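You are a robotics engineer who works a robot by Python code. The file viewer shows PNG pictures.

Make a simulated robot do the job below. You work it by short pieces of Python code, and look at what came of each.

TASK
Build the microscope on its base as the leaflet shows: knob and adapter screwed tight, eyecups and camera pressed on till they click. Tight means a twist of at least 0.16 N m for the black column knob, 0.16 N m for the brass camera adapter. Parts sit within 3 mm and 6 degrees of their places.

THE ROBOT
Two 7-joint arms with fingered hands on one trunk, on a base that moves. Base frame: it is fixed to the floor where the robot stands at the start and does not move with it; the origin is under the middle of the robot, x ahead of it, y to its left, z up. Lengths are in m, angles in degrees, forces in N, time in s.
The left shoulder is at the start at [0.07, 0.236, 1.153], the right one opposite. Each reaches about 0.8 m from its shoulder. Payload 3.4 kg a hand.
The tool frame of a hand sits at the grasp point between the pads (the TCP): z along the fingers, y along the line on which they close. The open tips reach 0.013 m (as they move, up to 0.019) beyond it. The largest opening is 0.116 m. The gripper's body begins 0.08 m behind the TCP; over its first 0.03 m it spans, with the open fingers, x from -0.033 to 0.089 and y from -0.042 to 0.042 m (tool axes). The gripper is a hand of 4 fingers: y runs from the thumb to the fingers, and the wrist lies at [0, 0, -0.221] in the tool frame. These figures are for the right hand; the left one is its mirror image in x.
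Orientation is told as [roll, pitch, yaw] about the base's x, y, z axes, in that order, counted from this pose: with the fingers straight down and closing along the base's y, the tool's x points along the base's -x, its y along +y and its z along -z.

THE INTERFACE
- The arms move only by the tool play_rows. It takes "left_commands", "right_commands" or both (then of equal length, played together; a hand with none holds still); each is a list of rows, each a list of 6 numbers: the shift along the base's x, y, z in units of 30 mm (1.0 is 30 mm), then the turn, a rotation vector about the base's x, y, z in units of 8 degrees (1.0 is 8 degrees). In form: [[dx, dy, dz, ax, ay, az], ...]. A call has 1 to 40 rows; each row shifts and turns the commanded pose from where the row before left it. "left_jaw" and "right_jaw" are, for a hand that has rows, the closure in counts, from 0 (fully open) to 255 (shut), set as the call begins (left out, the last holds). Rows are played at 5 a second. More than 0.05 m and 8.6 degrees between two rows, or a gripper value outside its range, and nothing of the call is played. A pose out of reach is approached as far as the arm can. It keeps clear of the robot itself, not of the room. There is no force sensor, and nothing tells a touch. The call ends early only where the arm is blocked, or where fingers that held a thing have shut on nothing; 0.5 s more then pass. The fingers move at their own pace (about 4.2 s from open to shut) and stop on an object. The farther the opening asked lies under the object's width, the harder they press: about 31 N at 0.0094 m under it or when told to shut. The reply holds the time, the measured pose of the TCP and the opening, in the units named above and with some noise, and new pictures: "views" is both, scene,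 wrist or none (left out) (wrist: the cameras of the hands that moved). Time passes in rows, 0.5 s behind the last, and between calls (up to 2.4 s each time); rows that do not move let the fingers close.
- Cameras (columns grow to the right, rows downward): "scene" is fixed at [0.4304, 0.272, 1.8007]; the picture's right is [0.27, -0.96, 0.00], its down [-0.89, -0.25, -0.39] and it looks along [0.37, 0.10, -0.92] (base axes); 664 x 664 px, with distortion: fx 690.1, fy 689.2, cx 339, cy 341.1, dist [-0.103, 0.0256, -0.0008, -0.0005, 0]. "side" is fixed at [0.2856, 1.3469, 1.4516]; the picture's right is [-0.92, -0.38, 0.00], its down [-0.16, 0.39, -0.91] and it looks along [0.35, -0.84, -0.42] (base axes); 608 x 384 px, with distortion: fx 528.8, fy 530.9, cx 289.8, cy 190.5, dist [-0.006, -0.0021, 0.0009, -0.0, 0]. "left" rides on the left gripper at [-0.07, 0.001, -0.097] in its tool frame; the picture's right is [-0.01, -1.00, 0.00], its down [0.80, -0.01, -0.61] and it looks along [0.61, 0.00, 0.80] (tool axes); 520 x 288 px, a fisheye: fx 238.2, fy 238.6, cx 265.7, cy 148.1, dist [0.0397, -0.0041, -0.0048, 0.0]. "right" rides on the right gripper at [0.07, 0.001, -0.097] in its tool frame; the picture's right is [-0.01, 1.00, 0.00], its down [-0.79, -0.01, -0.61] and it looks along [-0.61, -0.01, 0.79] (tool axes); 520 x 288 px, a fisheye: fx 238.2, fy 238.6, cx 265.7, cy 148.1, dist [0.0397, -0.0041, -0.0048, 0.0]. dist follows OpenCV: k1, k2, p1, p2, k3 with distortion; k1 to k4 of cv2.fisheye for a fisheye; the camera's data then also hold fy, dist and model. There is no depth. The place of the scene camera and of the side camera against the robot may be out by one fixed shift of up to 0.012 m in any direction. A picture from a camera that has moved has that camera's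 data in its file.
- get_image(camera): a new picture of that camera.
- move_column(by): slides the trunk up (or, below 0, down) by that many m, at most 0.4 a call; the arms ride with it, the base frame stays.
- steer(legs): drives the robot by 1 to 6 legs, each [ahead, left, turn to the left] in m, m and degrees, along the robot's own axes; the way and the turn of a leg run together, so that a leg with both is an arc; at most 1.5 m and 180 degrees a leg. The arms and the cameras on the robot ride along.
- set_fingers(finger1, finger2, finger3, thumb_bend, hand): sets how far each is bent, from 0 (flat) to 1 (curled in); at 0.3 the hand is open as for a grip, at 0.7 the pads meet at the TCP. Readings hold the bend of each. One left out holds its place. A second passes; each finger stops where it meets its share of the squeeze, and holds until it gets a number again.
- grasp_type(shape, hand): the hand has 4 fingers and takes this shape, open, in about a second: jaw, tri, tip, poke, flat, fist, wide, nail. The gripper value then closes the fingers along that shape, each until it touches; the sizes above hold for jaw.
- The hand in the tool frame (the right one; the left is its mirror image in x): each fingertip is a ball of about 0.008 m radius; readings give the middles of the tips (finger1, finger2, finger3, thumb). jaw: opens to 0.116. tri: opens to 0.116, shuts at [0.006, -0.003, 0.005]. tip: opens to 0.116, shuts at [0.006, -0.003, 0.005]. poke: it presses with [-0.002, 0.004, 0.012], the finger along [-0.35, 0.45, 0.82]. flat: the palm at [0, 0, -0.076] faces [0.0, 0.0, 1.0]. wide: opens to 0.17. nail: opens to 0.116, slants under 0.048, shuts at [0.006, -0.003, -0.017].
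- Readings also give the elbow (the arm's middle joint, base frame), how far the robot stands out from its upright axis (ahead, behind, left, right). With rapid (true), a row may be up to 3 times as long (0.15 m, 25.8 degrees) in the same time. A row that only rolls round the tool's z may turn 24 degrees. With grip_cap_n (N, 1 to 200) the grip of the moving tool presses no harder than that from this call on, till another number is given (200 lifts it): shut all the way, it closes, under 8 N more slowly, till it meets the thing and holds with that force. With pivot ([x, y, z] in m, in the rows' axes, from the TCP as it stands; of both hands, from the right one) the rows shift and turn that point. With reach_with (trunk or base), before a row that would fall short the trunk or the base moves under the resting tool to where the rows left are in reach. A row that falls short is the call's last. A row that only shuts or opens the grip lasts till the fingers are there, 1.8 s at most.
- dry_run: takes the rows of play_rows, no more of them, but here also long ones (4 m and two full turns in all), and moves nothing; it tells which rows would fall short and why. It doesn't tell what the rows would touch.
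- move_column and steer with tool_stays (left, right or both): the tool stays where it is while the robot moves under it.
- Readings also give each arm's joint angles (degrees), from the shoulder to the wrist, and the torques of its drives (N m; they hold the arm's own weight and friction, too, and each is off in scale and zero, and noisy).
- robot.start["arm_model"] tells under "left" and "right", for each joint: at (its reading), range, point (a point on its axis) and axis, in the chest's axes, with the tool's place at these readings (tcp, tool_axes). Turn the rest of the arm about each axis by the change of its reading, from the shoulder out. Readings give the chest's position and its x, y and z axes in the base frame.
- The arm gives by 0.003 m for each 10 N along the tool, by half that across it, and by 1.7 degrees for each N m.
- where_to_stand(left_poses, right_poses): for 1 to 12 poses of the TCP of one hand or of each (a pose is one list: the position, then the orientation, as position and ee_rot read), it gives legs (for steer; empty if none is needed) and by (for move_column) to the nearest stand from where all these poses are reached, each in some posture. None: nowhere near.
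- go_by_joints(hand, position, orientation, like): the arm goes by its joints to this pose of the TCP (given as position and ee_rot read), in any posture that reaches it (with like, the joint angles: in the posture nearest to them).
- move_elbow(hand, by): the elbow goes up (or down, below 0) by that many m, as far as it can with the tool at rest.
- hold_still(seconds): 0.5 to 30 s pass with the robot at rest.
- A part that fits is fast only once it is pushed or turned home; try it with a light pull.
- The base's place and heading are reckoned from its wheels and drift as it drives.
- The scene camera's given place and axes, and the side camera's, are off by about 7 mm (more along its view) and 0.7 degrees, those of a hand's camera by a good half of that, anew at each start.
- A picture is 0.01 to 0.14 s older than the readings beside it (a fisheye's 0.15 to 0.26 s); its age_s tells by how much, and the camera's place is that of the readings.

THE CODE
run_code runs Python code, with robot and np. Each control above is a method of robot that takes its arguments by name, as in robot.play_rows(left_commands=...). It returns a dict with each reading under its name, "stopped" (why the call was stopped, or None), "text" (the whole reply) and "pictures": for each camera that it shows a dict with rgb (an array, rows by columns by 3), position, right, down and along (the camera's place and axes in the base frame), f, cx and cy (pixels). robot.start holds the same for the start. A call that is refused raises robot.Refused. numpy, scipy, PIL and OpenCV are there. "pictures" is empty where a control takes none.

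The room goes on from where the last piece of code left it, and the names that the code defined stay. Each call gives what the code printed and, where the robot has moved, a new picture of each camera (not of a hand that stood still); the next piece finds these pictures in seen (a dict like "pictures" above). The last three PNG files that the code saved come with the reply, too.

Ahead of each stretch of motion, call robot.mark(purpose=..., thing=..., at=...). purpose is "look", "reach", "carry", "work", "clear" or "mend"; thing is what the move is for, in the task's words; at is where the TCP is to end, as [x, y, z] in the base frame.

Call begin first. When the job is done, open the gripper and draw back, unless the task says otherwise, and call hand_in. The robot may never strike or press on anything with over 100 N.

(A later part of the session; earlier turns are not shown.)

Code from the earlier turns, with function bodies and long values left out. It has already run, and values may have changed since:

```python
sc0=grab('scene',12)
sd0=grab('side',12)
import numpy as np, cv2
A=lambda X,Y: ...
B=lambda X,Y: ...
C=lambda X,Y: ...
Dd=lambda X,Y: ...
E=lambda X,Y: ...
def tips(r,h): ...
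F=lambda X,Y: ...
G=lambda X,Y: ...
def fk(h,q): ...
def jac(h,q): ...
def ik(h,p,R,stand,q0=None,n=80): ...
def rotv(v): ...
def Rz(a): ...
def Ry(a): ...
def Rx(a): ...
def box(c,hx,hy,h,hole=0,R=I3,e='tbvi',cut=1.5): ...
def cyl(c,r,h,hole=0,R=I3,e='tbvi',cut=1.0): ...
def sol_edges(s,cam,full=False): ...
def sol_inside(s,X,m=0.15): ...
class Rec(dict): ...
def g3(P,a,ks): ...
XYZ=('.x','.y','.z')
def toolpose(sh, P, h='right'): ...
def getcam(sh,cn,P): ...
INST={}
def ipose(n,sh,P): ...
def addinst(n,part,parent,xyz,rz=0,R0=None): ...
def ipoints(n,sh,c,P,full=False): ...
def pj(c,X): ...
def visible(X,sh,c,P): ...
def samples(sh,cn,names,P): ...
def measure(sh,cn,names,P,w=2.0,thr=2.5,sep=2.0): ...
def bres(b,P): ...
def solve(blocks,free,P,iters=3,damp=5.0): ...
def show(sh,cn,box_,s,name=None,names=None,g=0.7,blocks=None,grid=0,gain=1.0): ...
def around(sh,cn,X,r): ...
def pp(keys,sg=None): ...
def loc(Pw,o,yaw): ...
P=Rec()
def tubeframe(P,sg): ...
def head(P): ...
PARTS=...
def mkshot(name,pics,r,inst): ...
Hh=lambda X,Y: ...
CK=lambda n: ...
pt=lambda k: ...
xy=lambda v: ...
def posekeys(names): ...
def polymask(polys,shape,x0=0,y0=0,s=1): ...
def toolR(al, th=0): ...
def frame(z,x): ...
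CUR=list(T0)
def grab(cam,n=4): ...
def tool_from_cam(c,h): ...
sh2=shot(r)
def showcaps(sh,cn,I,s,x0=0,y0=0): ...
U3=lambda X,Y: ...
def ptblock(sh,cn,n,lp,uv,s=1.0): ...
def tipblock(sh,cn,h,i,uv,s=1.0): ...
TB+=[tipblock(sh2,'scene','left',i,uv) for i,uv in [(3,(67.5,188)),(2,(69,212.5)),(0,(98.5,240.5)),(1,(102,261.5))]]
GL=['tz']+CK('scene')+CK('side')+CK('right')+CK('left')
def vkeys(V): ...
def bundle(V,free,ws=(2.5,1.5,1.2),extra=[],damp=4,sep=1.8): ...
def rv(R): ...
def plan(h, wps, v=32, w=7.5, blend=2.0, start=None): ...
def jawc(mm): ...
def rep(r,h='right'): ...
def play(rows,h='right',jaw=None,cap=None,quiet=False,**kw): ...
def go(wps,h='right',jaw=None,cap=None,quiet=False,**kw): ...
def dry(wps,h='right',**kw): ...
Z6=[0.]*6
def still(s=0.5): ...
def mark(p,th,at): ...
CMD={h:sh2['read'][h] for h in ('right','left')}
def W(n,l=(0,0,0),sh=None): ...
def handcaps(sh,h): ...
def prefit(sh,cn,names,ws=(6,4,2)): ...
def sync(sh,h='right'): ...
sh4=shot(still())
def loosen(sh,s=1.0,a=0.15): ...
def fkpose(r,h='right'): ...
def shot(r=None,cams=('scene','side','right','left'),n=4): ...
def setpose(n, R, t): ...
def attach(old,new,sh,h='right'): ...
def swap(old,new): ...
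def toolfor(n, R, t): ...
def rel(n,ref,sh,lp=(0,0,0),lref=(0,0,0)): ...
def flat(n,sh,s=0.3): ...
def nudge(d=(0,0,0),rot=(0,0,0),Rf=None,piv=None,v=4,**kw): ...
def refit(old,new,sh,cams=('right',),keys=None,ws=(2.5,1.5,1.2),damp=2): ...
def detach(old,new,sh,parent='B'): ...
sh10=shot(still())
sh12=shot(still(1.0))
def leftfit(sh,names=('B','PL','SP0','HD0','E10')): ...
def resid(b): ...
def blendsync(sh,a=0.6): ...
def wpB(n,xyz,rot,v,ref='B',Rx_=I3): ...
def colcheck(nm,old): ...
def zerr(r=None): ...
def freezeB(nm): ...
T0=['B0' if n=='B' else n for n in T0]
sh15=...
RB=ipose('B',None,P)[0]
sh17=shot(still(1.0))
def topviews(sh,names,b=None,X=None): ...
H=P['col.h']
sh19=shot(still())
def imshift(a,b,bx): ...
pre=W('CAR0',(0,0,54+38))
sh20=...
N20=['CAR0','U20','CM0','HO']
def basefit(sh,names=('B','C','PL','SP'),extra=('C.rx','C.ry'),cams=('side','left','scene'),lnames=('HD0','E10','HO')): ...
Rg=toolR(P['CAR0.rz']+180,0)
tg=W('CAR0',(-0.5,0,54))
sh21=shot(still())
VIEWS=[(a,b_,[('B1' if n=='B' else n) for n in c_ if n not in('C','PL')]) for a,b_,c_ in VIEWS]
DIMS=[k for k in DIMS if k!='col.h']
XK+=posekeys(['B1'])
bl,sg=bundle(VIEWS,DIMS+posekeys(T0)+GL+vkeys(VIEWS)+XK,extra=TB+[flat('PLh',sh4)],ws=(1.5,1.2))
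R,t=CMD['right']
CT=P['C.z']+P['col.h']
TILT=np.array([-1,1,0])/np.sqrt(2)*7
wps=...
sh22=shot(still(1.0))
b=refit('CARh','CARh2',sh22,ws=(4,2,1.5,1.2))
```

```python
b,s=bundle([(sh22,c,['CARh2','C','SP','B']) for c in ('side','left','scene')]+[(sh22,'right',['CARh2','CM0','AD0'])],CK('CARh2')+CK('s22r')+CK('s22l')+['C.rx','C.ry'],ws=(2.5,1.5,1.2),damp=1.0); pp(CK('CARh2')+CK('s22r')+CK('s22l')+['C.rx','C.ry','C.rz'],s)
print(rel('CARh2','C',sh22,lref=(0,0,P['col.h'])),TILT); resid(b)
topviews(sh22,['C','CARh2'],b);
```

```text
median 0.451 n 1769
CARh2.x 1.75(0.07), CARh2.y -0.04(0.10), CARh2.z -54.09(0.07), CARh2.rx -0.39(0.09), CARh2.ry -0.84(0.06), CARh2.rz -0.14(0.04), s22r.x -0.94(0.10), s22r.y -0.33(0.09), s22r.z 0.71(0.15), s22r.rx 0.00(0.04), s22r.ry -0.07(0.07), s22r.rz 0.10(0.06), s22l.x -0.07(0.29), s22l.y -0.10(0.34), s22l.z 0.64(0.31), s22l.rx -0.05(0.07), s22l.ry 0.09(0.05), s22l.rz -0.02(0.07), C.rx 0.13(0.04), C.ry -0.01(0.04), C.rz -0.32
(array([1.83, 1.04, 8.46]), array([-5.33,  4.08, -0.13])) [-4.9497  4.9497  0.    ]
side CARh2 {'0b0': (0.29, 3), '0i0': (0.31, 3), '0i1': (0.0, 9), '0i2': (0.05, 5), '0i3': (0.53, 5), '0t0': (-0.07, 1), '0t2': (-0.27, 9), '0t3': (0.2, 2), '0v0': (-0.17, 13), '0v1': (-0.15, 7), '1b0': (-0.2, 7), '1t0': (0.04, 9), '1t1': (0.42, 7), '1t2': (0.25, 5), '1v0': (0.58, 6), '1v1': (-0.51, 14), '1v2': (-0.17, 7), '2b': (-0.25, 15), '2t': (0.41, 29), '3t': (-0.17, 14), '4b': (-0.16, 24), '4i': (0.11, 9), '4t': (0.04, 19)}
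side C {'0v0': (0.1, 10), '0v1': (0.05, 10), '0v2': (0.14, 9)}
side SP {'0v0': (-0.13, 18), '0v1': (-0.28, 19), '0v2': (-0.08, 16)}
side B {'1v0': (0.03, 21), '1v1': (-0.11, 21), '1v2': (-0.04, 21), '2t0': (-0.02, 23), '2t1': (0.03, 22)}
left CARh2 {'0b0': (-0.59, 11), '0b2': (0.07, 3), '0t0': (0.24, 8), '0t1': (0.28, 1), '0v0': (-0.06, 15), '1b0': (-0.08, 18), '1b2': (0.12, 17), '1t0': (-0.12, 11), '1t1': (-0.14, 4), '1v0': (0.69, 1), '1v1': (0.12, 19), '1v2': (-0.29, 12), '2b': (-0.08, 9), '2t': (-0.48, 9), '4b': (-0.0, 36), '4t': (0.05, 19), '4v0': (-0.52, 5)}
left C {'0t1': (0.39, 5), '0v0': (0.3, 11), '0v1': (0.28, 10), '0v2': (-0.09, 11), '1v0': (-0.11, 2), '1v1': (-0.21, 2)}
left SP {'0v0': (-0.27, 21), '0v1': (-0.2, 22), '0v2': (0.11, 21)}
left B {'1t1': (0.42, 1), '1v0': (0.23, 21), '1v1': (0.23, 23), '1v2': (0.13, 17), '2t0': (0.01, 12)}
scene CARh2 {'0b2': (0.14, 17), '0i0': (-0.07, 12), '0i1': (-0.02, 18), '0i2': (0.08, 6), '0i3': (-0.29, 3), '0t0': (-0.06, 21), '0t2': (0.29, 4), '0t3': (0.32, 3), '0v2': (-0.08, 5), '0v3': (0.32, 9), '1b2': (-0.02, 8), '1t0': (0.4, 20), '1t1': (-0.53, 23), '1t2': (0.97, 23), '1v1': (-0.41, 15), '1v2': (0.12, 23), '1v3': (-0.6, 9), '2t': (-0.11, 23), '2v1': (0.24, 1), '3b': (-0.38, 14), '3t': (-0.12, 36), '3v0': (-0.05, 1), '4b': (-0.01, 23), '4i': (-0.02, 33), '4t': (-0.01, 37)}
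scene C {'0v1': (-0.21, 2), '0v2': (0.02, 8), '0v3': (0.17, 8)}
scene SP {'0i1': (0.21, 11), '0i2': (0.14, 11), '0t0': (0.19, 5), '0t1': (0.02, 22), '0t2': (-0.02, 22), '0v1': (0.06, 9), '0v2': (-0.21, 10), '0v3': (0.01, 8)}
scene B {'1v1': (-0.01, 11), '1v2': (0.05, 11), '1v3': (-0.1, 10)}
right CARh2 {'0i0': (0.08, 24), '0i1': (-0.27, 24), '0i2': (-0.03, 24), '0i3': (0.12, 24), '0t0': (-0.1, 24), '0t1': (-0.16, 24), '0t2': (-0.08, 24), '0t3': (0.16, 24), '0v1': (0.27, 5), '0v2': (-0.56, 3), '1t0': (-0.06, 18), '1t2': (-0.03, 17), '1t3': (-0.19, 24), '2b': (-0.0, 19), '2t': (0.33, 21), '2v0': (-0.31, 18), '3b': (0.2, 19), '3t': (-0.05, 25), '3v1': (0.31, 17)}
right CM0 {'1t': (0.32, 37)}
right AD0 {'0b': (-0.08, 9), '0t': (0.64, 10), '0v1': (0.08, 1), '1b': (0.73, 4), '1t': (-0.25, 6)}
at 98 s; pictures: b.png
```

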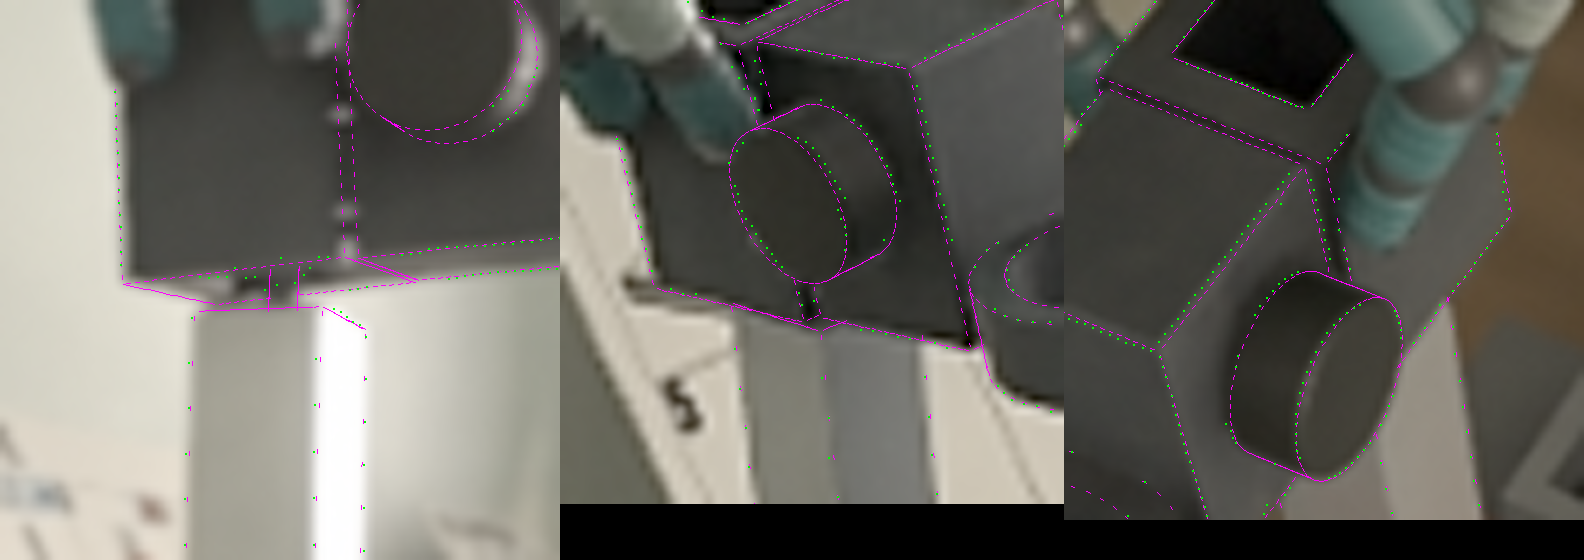

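```python
blendsync(sh22,0.6)
go([wpB('CARh2',(1.3,1.3,H+0.8),TILT,2,'C'),wpB('CARh2',(-1.0,-1.0,H+0.2),TILT,1.3,'C'),wpB('CARh2',(-0.9,-0.9,H-2.5),TILT*0.85,1.5,'C'),wpB('CARh2',(-0.5,-0.5,H-4.5),TILT*0.5,2,'C')],blend=1,w=2)
sh23=shot(still()); leftfit(sh23,('B','PL','HD0','E10','HO'))
b=refit('CARh2','CARh3',sh23,damp=0.5)
b,s=bundle([(sh23,c,['CARh3','C','SP']) for c in ('scene','side','left')],CK('s23r')+['C.rx','C.ry'],ws=(2.5,1.5,1.2),damp=1.0); pp(CK('s23r')+['C.rx','C.ry'],s)
print(rel('CARh3','C',sh23,lref=(0,0,P['col.h'])))
topviews(sh23,['C','CARh3'],b);
```

```text
t 100.3 stop None pos [ 909.   519.5 1101.3] err [1.  1.1 0.1] [-0.17  0.2  -0.16] w 0.0445 q [97.7, 13.9, -95.0, 79.0, 100.7, -91.0, -12.5] tau [15.73, -0.1, 8.26, -1.24, 0.46, -0.3, 0.09]
s23 tool [ 909.   518.8 1101.1] [ -2.18   3.36 -13.17] read [0.  0.7 0.3] fk [-2.8 -1.5 -0.6] [ 0.22 -0.1   0.07] cmd [-0.9 -0.4  0.1] [ 0.26 -0.17  0.13]
median 0.254 n 260
s23l.x -0.24, s23l.y -0.25, s23l.z 0.36, s23l.rx -0.03, s23l.ry 0.01, s23l.rz -0.01
median 0.55 n 369
CARh3.x 1.90(0.08), CARh3.y 0.04(0.13), CARh3.z -54.15(0.07), CARh3.rx -0.31(0.12), CARh3.ry -0.99(0.08), CARh3.rz -0.08(0.05)
median 0.485 n 1107
s23r.x -1.24(0.08), s23r.y -0.15(0.09), s23r.z 0.07(0.12), s23r.rx -0.09(0.09), s23r.ry -0.11(0.08), s23r.rz 0.11(0.07), C.rx 0.47(0.05), C.ry -0.10(0.05)
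(array([-0.39,  0.82, -4.62]), array([-3.1 ,  2.39,  0.02]))
at 101 s; pictures: scene, right, side, b.png
```

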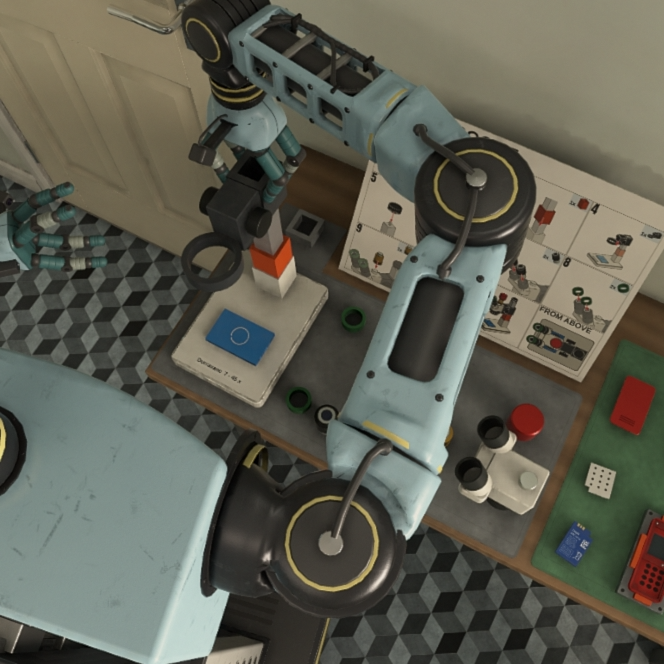

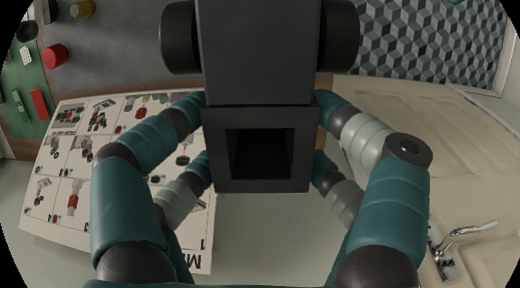

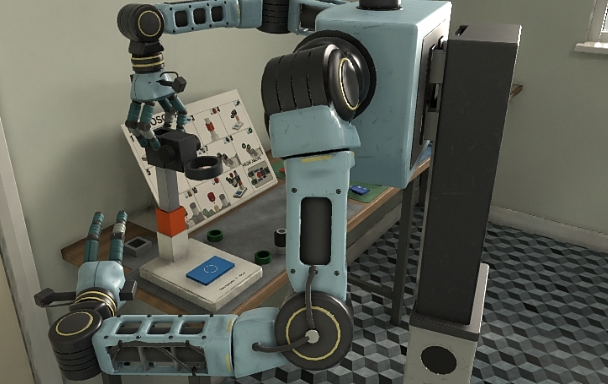

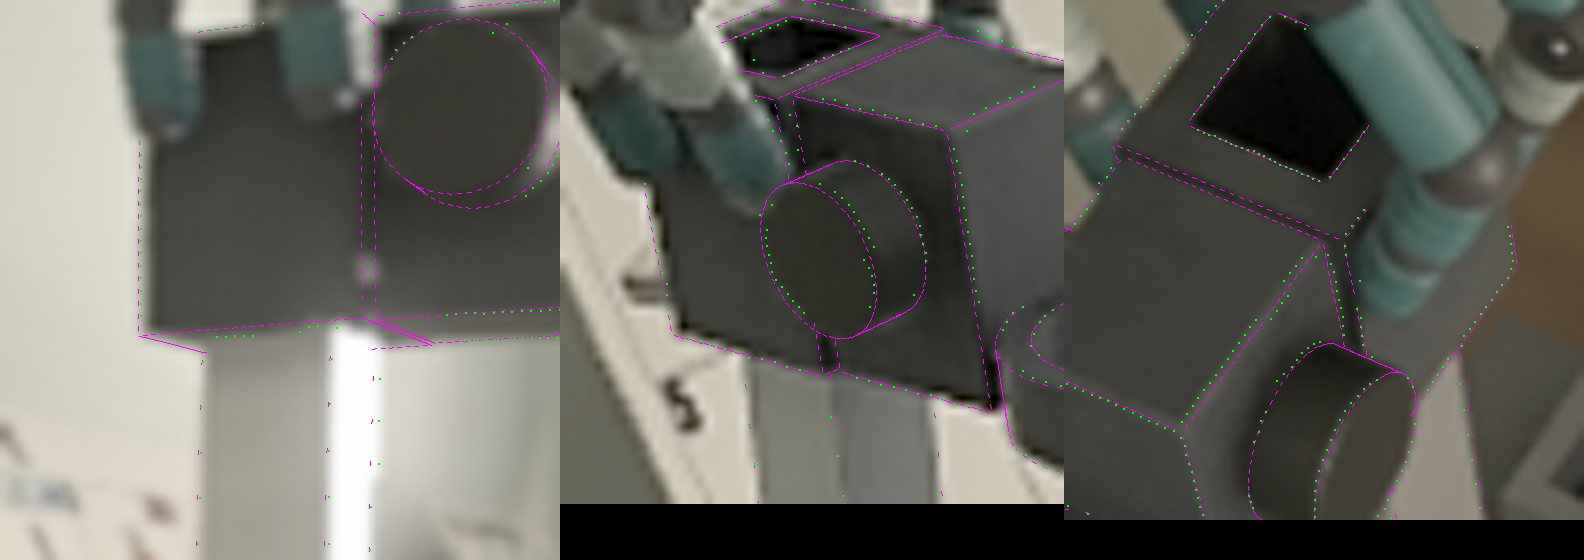

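```python
go([wpB('CARh3',(-0.5,-0.6,CT-7),(0,0,0),1.5),wpB('CARh3',(-0.2,-0.3,CT-25),(0,0,0),6)],blend=1.5,w=2)
if zerr()<2.2:
    go([wpB('CARh3',(0,0,150),(0,0,0),14),wpB('CARh3',(0,0,139.8),(0,0,0),4)],blend=2)
sh24=shot(still()); leftfit(sh24,('HD0','E10','HO'))
b,s=bundle([(sh24,c,['CARh3','C','B','PL','SP']) for c in ('right','side','left','scene')],CK('s24r')+['C.rx','C.ry']+posekeys(['B'])+CK('CARh3'),ws=(2.5,1.5,1.2),damp=1.0); pp(CK('s24r')+['C.rx','C.ry']+posekeys(['B']),s)
print(rel('CARh3','B',sh24,lref=(0,0,140)))
topviews(sh24,['C','CARh3','SP'],b,W('B',(0,0,160)));
```

```text
t 103.0 stop None pos [ 906.5  518.1 1080.1] err [ 0.8  0.7 -0.8] [-0.23  0.23 -0.21] w 0.0445 q [96.8, 16.6, -96.8, 84.3, 98.0, -85.9, -10.2] tau [14.49, -1.36, 8.42, -1.05, 0.49, -0.09, 0.1]
t 105.3 stop None pos [906.6 518.4 995.3] err [ 0.6  0.8 -0.6] [-0.23  0.23 -0.21] w 0.0446 q [89.9, 15.2, -102.8, 82.3, 92.6, -77.3, -10.5] tau [14.06, -1.92, 7.96, -0.49, 0.57, -0.09, 0.09]
s24 tool [906.6 517.4 995.6] [  0.1    1.07 -12.92] read [-0.2  1.2 -0.3] fk [-2.5 -1.9  1.5] [ 0.06 -0.14 -0.04] cmd [-0.6  0.3  0.3] [ 0.24 -0.21  0.22]
median 0.215 n 113
s24l.x -0.15, s24l.y -0.12, s24l.z 0.33, s24l.rx -0.03, s24l.ry -0.02, s24l.rz -0.04
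median 0.461 n 1580
s24r.x -0.93(0.09), s24r.y 0.24(0.10), s24r.z 0.28(0.08), s24r.rx 0.03(0.10), s24r.ry 0.16(0.09), s24r.rz 0.03(0.08), C.rx 0.10(0.06), C.ry -0.21(0.04), B.x 906.60(0.10), B.y 517.15(0.16), B.rz -12.97(0.11)
(array([-0.18,  0.38,  0.13]), array([-0.12,  0.07,  0.05]))
at 106 s; pictures: scene, right, side, b.png
```

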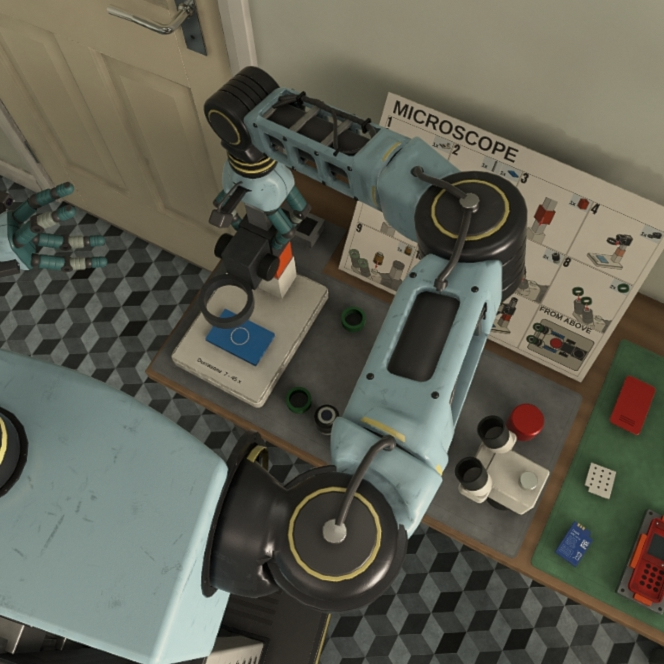

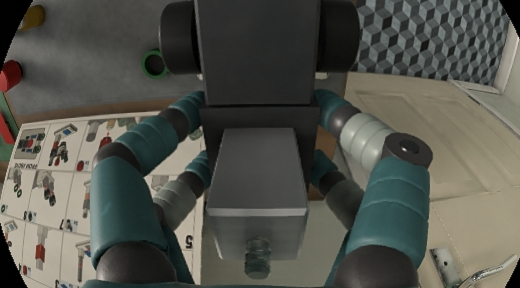

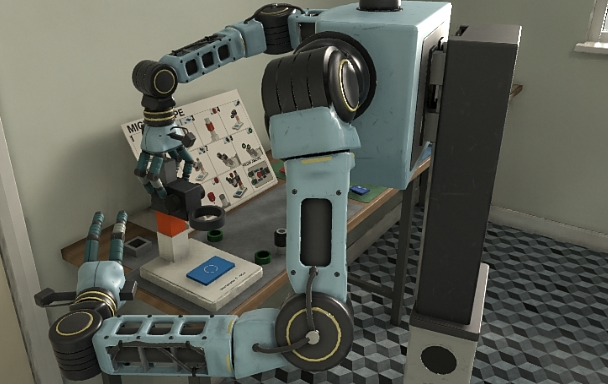

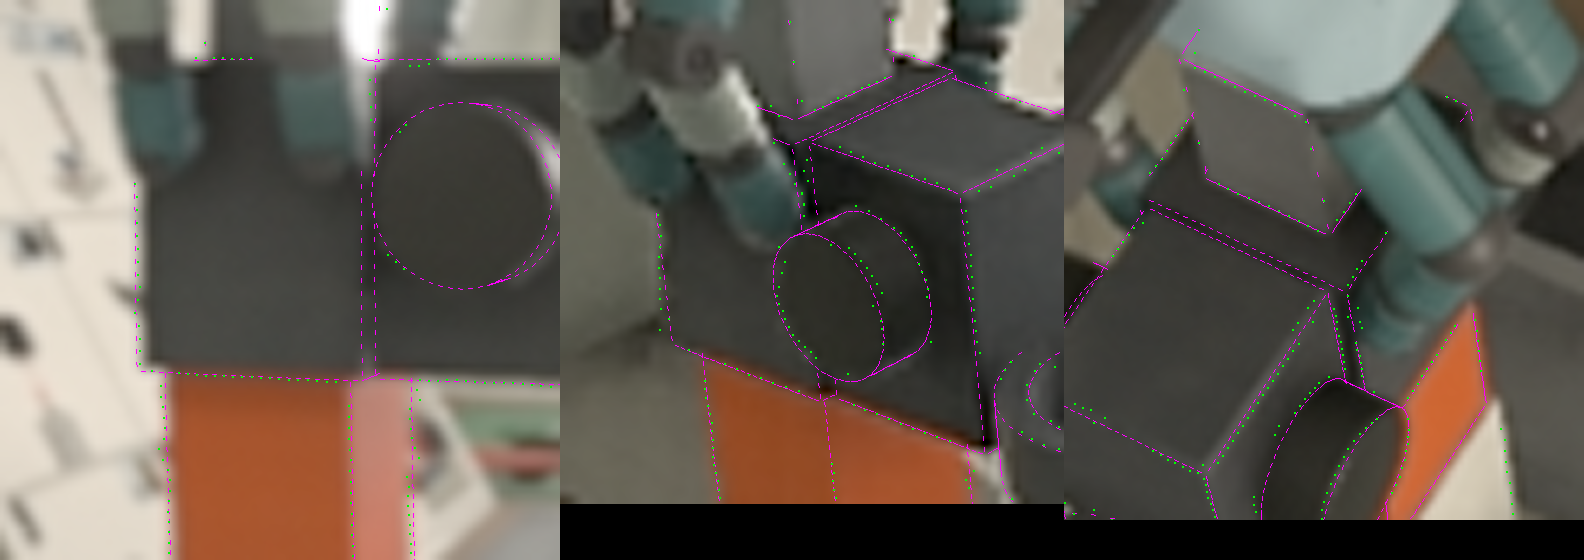

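```python
addinst('CAR','car','B',(-0.4,0.2,140)); swap('CARh3','CAR')
R,t=CMD['right']
mark('clear','focus carrier',t+[0,0,95])
play([Z6],jaw=jawc(62))
Rg=toolR(235,0); pre=W('KN0',(0,0,17.3+45))
if last['right_width']>0.056:
    wps=[(t+[0,0,20],None,8),(t+[0,0,100],None,22),(t+[-40,-110,100],toolR(190)),(pre+[15,0,90],Rg)]
    wps2=[(pre,Rg,18)]
    dry(wps+wps2); mark('reach','black column knob',W('KN0',(0,0,17.3)))
    go(wps+wps2)
    sh25=shot(still())
    show(sh25,'right',(0,0,520,288),3,'a.png',g=0.6)
```

```text
t 107.8 stop None pos [907.2 517.4 994.8] err [ 1.2 -0.2 -1.1] [-0.31  0.35 -0.2 ] w 0.0621 q [89.6, 14.9, -102.7, 81.5, 92.7, -77.3, -11.0] tau [13.0, -1.37, 6.67, -1.04, 0.09, -0.09, 0.04]
25 right hand would fall short: row 19 (row 19: joint 4 at its end (1 is at the shoulder); short by 0.016 m and 3.0 degrees; another posture of the arm reaches the last pose; with reach_with the robot looks for a place from which the rows are in reach)
right fingertips at the last pose, as now bent (base frame): [[0.628, 0.329, 0.859], [0.65, 0.36, 0.858], [0.714, 0.315, 0.859], [0.692, 0.285, 0.858]]
t 113.8 stop None pos [670.6 321.  863.3] err [ 0.5 -0.4 -1. ] [-0.13  0.34 -0.1 ] w 0.0621 q [73.0, 64.6, -123.8, 135.2, 46.4, -64.2, -61.6] tau [5.83, 0.33, 3.91, 1.83, 0.03, -0.21, 0.06]
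s25 tool [671.7 321.3 863. ] [ 0.13  0.3  54.89] read [-1.1 -0.1  0.2] fk [-2.3 -1.4  0.3] [-0.06 -0.2  -0.03] cmd [-1.6  0.2  1.3] [ 0.17 -0.28  0.11]
at 114 s; pictures: scene, right, side, a.png
```

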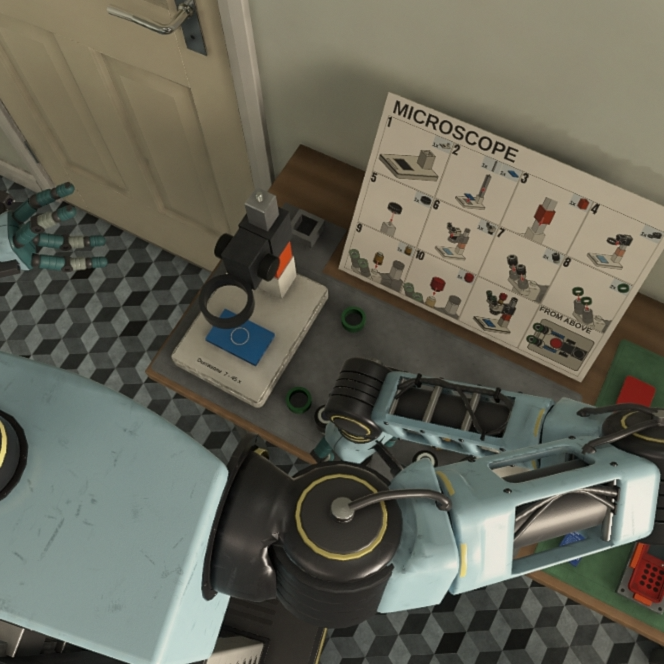

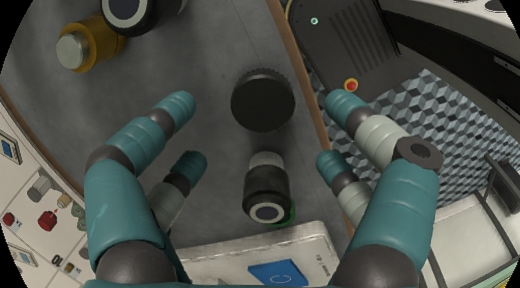

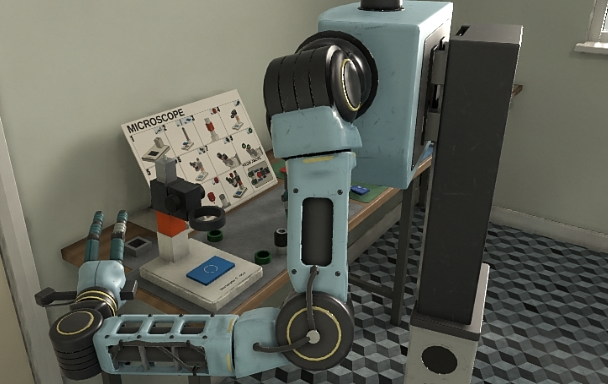

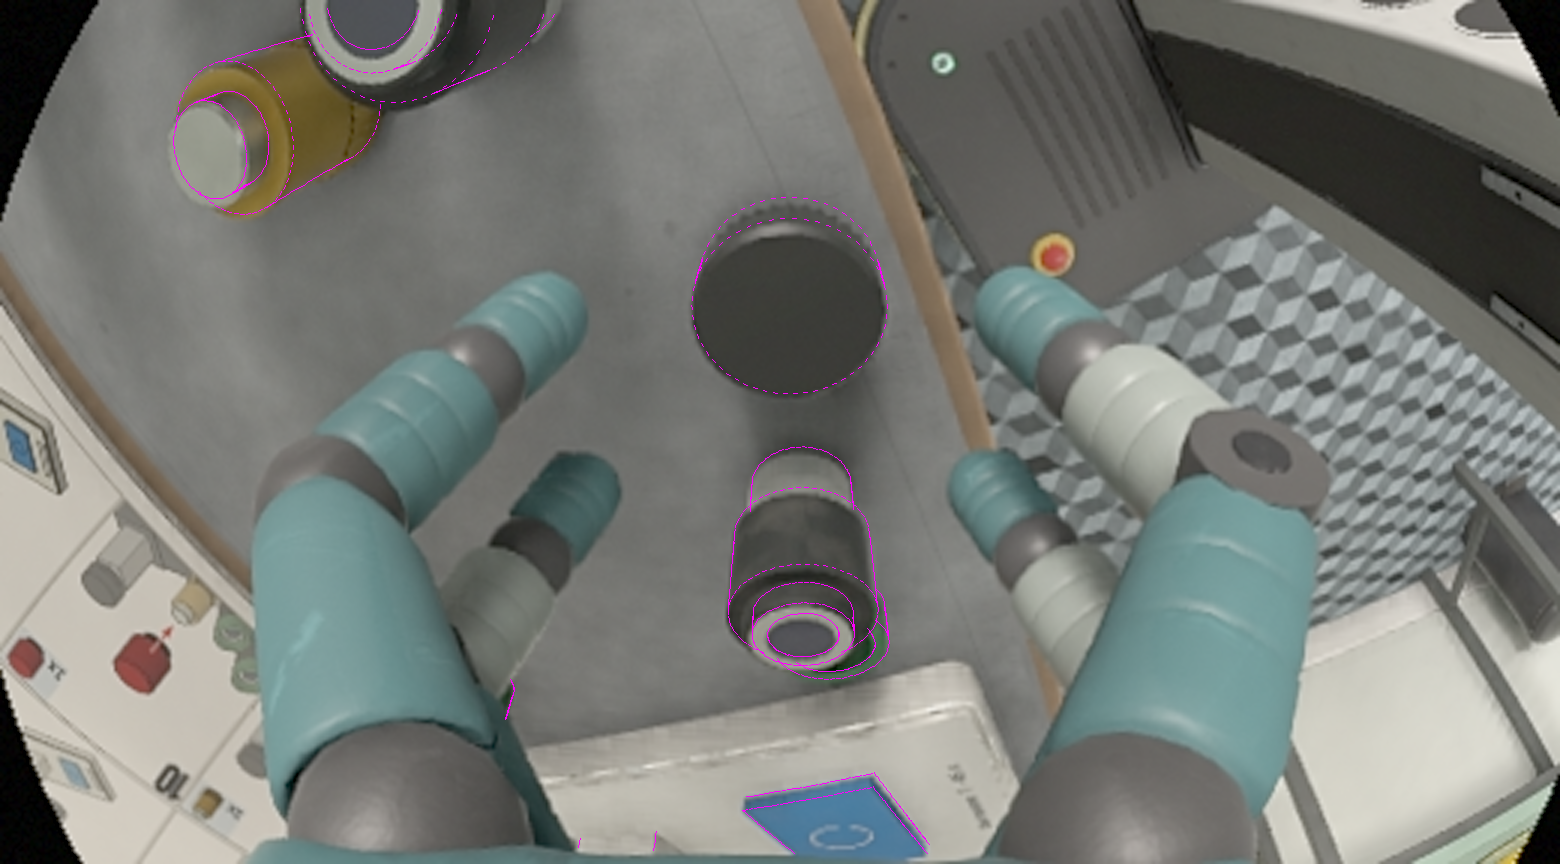

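```python
def dry(wps,h='right',**kw):
    rows=plan(h,wps,**kw)
    if len(rows)>40: rows=plan(h,[w_[:2] for w_ in wps],v=60,w=15,blend=0.5)
    tx=robot.dry_run(**{h+'_commands':rows})['text']
    if 'every row is in reach' not in tx: print(tx); raise RuntimeError('dry run')
    print(len(rows),'rows ok')
N25=['KN0','E10','E20','AD0']
prefit(sh25,'right',N25,ws=(3,1.5,1.2)); VIEWS+=[(sh25,'right',N25)]
def rebundle(ws=(1.5,1.2)):
    return bundle(VIEWS,DIMS+posekeys(T0)+GL+vkeys(VIEWS)+XK,extra=TB+[flat('PLh',sh4)],ws=ws)
bl,sg=rebundle()
pp([k for k in DIMS if k[:2] in('kn','ep','ad')]+['tz']+CK('right')+CK('s25r')+posekeys(['KN0']),sg)
b=basefit(sh25,names=('B','C','PL','SP','CAR'),extra=['C.rx','C.ry']+CK('CAR'),lnames=('HD0','HO'))
blendsync(sh25,0.5)
tg=W('KN0',(0,0,17.3))
go([(tg+[0,0,12],Rg,14),(tg,Rg,7)],jaw=jawc(46))
play([Z6]*2,jaw=255,cap=12); print(last['right_fingertips'])
sh26=shot(still())
show(sh26,'right',(130,40,400,260),5,'a.png',g=0.6)
```

```text
median 0.591 n 413
s25r.x -1.39, s25r.y -0.80, s25r.z -0.07, s25r.rx -0.06, s25r.ry -0.07, s25r.rz 0.03
median 0.334 n 8338
ep.r0 14.12(0.10), ep.h0 21.76(0.14), ep.r1 18.03(0.04), ep.h1 48.08(0.13), ep.r2 12.02(0.05), ep.h2 54.31(0.13), ep.r3 8.36(0.04), kn.r 20.96(0.07), kn.h 20.24(0.22), ad.r 16.23(0.07), ad.h 37.11(0.22), ad.r2 10.87(0.08), ad.h2 44.01(0.22), kn.h0 6.10(0.32), tz 801.74(0.61), right.x -0.34(0.34), right.y 2.56(0.34), right.z 0.18(0.58), right.rx -0.07(0.05), right.ry 0.00(0.05), right.rz -0.11(0.08), s25r.x -0.72(0.46), s25r.y -0.36(0.46), s25r.z -0.03(0.31), s25r.rx -0.11(0.08), s25r.ry 0.02(0.10), s25r.rz 0.01(0.07), KN0.x 670.21(0.35), KN0.y 321.80(0.37)
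median 0.246 n 97
s25l.x -0.30, s25l.y -0.41, s25l.z 0.49, s25l.rx -0.05, s25l.ry -0.02, s25l.rz -0.04
median 0.377 n 1458
C.rx 0.01(0.06), C.ry -0.27(0.05), CAR.x 0.10(0.15), CAR.y 0.26(0.24), CAR.z 140.77(0.18), CAR.rx -0.09(0.15), CAR.ry -0.65(0.13), CAR.rz 0.05(0.14), B.x 906.84(0.11), B.y 517.48(0.16), B.rz -12.90(0.11), s25l.x -0.30(0.29), s25l.y -0.92(0.33), s25l.z 0.68(0.28), s25l.rx -0.02(0.06), s25l.ry 0.07(0.05), s25l.rz -0.04(0.06)
t 116.0 stop None pos [669.7 322.3 819.2] err [-0.5  0.5  0.2] [-0.   0.  -0.1] w 0.0456 q [67.7, 58.9, -125.6, 127.3, 41.0, -58.7, -58.2] tau [5.98, 0.32, 3.79, 2.02, -0.03, -0.05, 0.12]
t 117.6 stop None pos [669.8 322.1 819.1] err [-0.4  0.3  0.1] [-0.06 -0.08 -0.1 ] w 0.0235 q [67.7, 58.9, -125.6, 127.2, 41.0, -58.7, -58.2] tau [6.36, 0.53, 3.99, 2.37, 0.08, -0.11, 0.04]
[[0.0189, 0.0183, 0.004], [-0.0186, 0.019, 0.0043], [-0.0187, -0.0184, 0.0042], [0.0181, -0.0172, 0.0035]]
s26 tool [670.3 323.  820.1] [-0.11 -0.   54.89] read [-0.5 -0.9 -1. ] fk [-1.6 -1.2 -1.5] [ 0.04 -0.2   0.04] cmd [-0.1 -1.2 -1. ] [0.06 0.09 0.11]
at 118 s; pictures: scene, right, side, a.png
```

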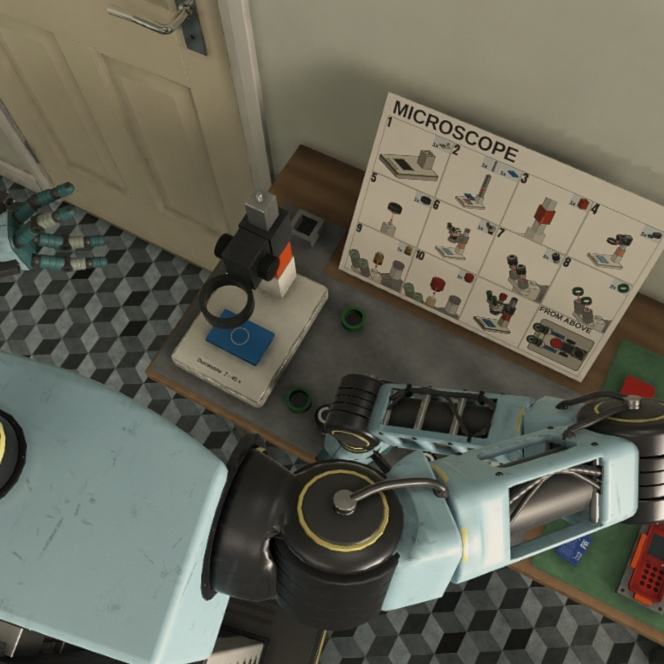

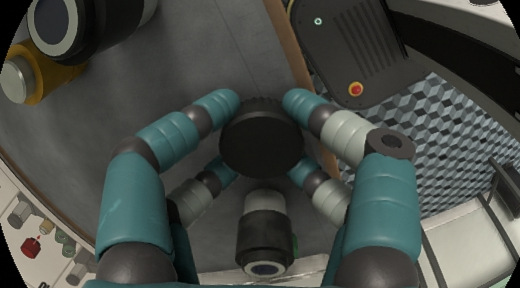

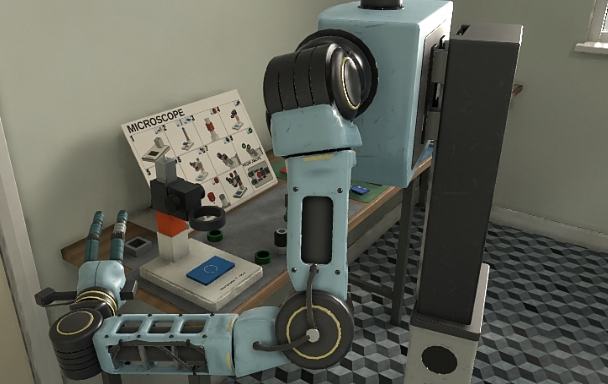

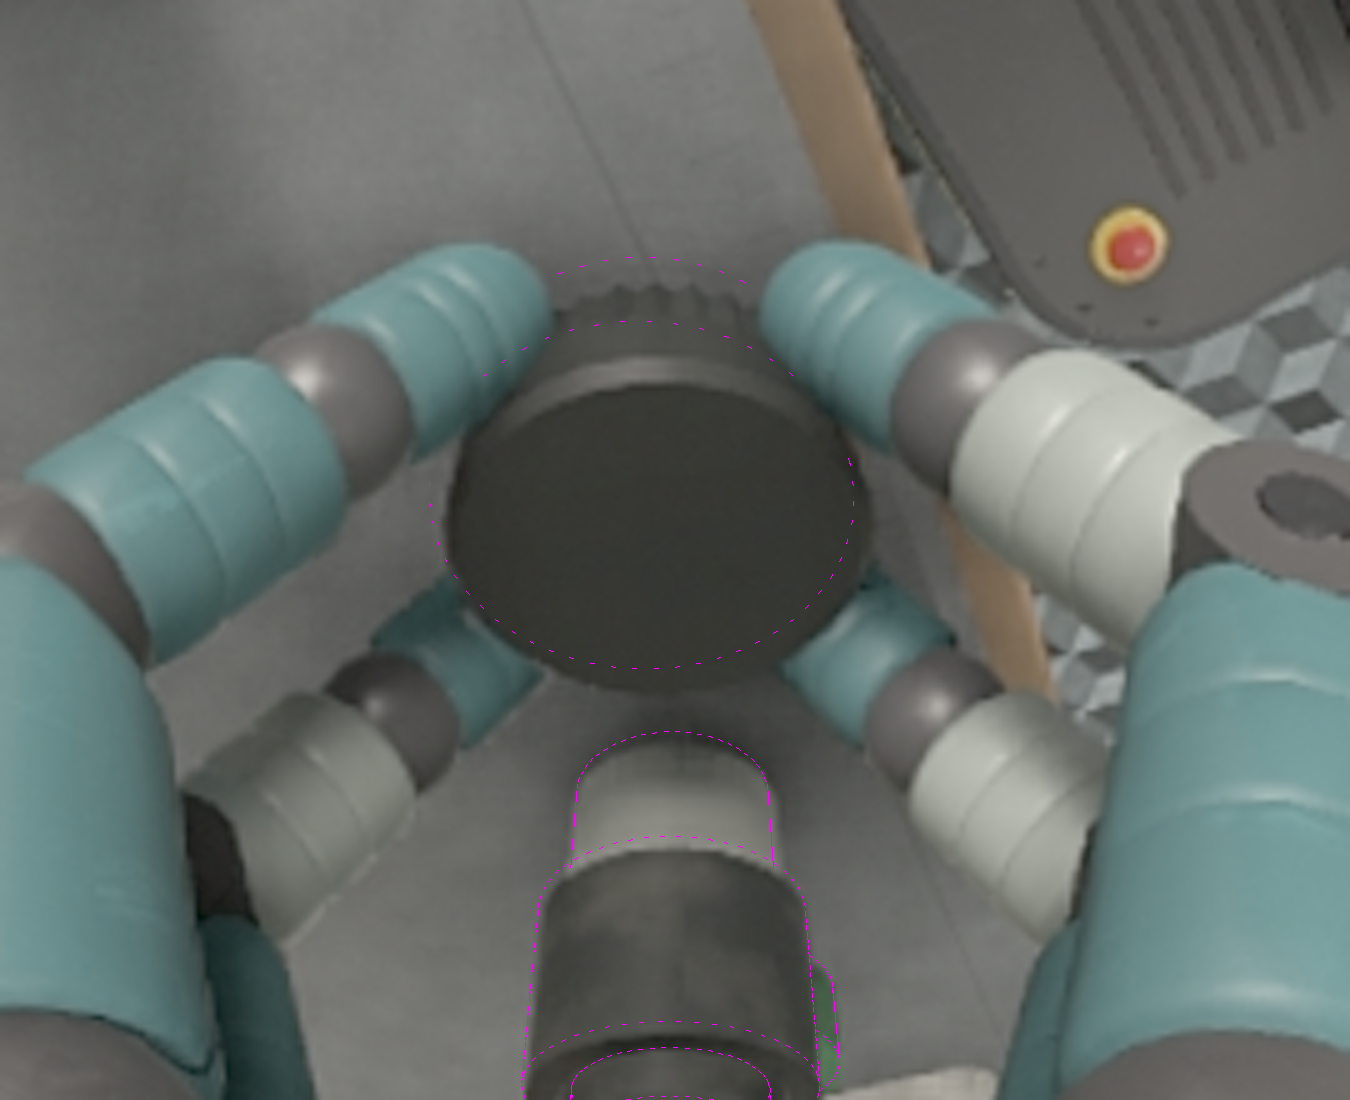

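```python
prefit(sh26,'right',['E10','E20','AD0'],ws=(4,2,1.2)); VIEWS+=[(sh26,'right',['E10','E20','AD0'])]
P['kn.rt']=19;DIMS.append('kn.rt'); P['kn.h']=20.8
PARTS['kn']=lambda P:[cyl([0,0,P['kn.h0']],P['kn.r'],P['kn.h']-1.8-P['kn.h0']),cyl([0,0,0],8,P['kn.h0'],e=''),cyl([0,0,P['kn.h']-1.8],P['kn.rt'],1.8,e='t')]
attach('KN0','KNh',sh26); swap('KN0','KNh'); sh26['inst']=list(CUR); P['KNh.x']=P['KNh.y']=0
b,s=bundle([(sh26,'right',['KNh'])],CK('KNh')[:5]+['kn.rt'],ws=(4,2,1.5),damp=0.7); pp(CK('KNh')+['kn.rt'],s)
show(sh26,'right',(200,80,330,190),8,'c.png',g=0.6,blocks=b)
R,t=CMD['right']; CT=P['C.z']+P['col.h']
def axwp(n,ref,xyz,al,v,Rr=None):
    # tool waypoint putting in-hand round part n at xyz of frame ref, its axis along the frame's z, camera azimuth al (world-ish)
    Rf,tf=ipose(ref,None,P) if isinstance(ref,str) else ref
    I=INST[n]; Rl=I['R0']@rotv([P[n+'.rx'],P[n+'.ry'],0]); tl=I['R0']@g3(P,n,XYZ)
    Rt=toolR(al,0); a=Rt@Rl[:,2]; z=Rf[:,2] if Rr is None else Rf@rotv(Rr)[:,2]
    c=np.cross(a,z); Rt=rotv(c/(np.linalg.norm(c)+1e-12)*np.degrees(np.arccos(np.clip(a@z,-1,1))))@Rt
    return (Rf@np.array(xyz,float)+tf-Rt@tl,Rt,v)
P['KNh.rx']*=0.3;P['KNh.ry']*=0.3
wps=[(t+[0,0,48],None,14),(t+[110,10,130],toolR(250),30),axwp('KNh','C',(-20,-90,H+35),285,30),axwp('KNh','C',(0,0,H+35),300,18),axwp('KNh','C',(0,0,H+18),300,6)]
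dry(wps); mark('carry','black column knob',W('C',(0,0,H+13+18)))
go(wps)
sh27=shot(still(1.0)); print(last['right_fingertips'])
leftfit(sh27,('B','PL','HD0','HO','SP','CAR'))
show(sh27,'right',(150,0,380,200),5,'a.png'); topviews(sh27,[]);
```

```text
median 0.479 n 395
s26r.x 0.04, s26r.y -0.63, s26r.z -1.13, s26r.rx -0.03, s26r.ry -0.18, s26r.rz 0.05
median 0.896 n 37
KNh.x -0.03(0.32), KNh.y 1.18(0.32), KNh.z -16.41(0.46), KNh.rx -0.11(0.62), KNh.ry -0.32(0.59), KNh.rz -0.00, kn.rt 20.57(0.21)
25 rows ok
t 123.7 stop None pos [ 907.1  519.8 1084.5] err [ 0.4  2.5 -1.4] [-0.02  0.08 -0.1 ] w 0.0232 q [98.0, 16.2, -97.5, 84.4, 97.9, -85.3, -142.7] tau [13.97, -0.29, 7.05, -1.35, 0.02, -0.16, 0.12]
s27 tool [ 907.9  519.4 1085.6] [ -0.31   0.04 119.91] read [-1.  -0.1 -0.6] fk [-1.5 -1.   1. ] [ 0.05 -0.15  0.01] cmd [-1.2 -2.2  0.2] [-0.04 -0.1   0.09]
[[0.0189, 0.0183, 0.004], [-0.0186, 0.019, 0.0043], [-0.0187, -0.0184, 0.0042], [0.0179, -0.0173, 0.0043]]
median 0.316 n 418
s27l.x -0.28, s27l.y -0.19, s27l.z 0.66, s27l.rx -0.03, s27l.ry 0.05, s27l.rz -0.04
at 125 s; pictures: scene, right, side, c.png, a.png, b.png
```

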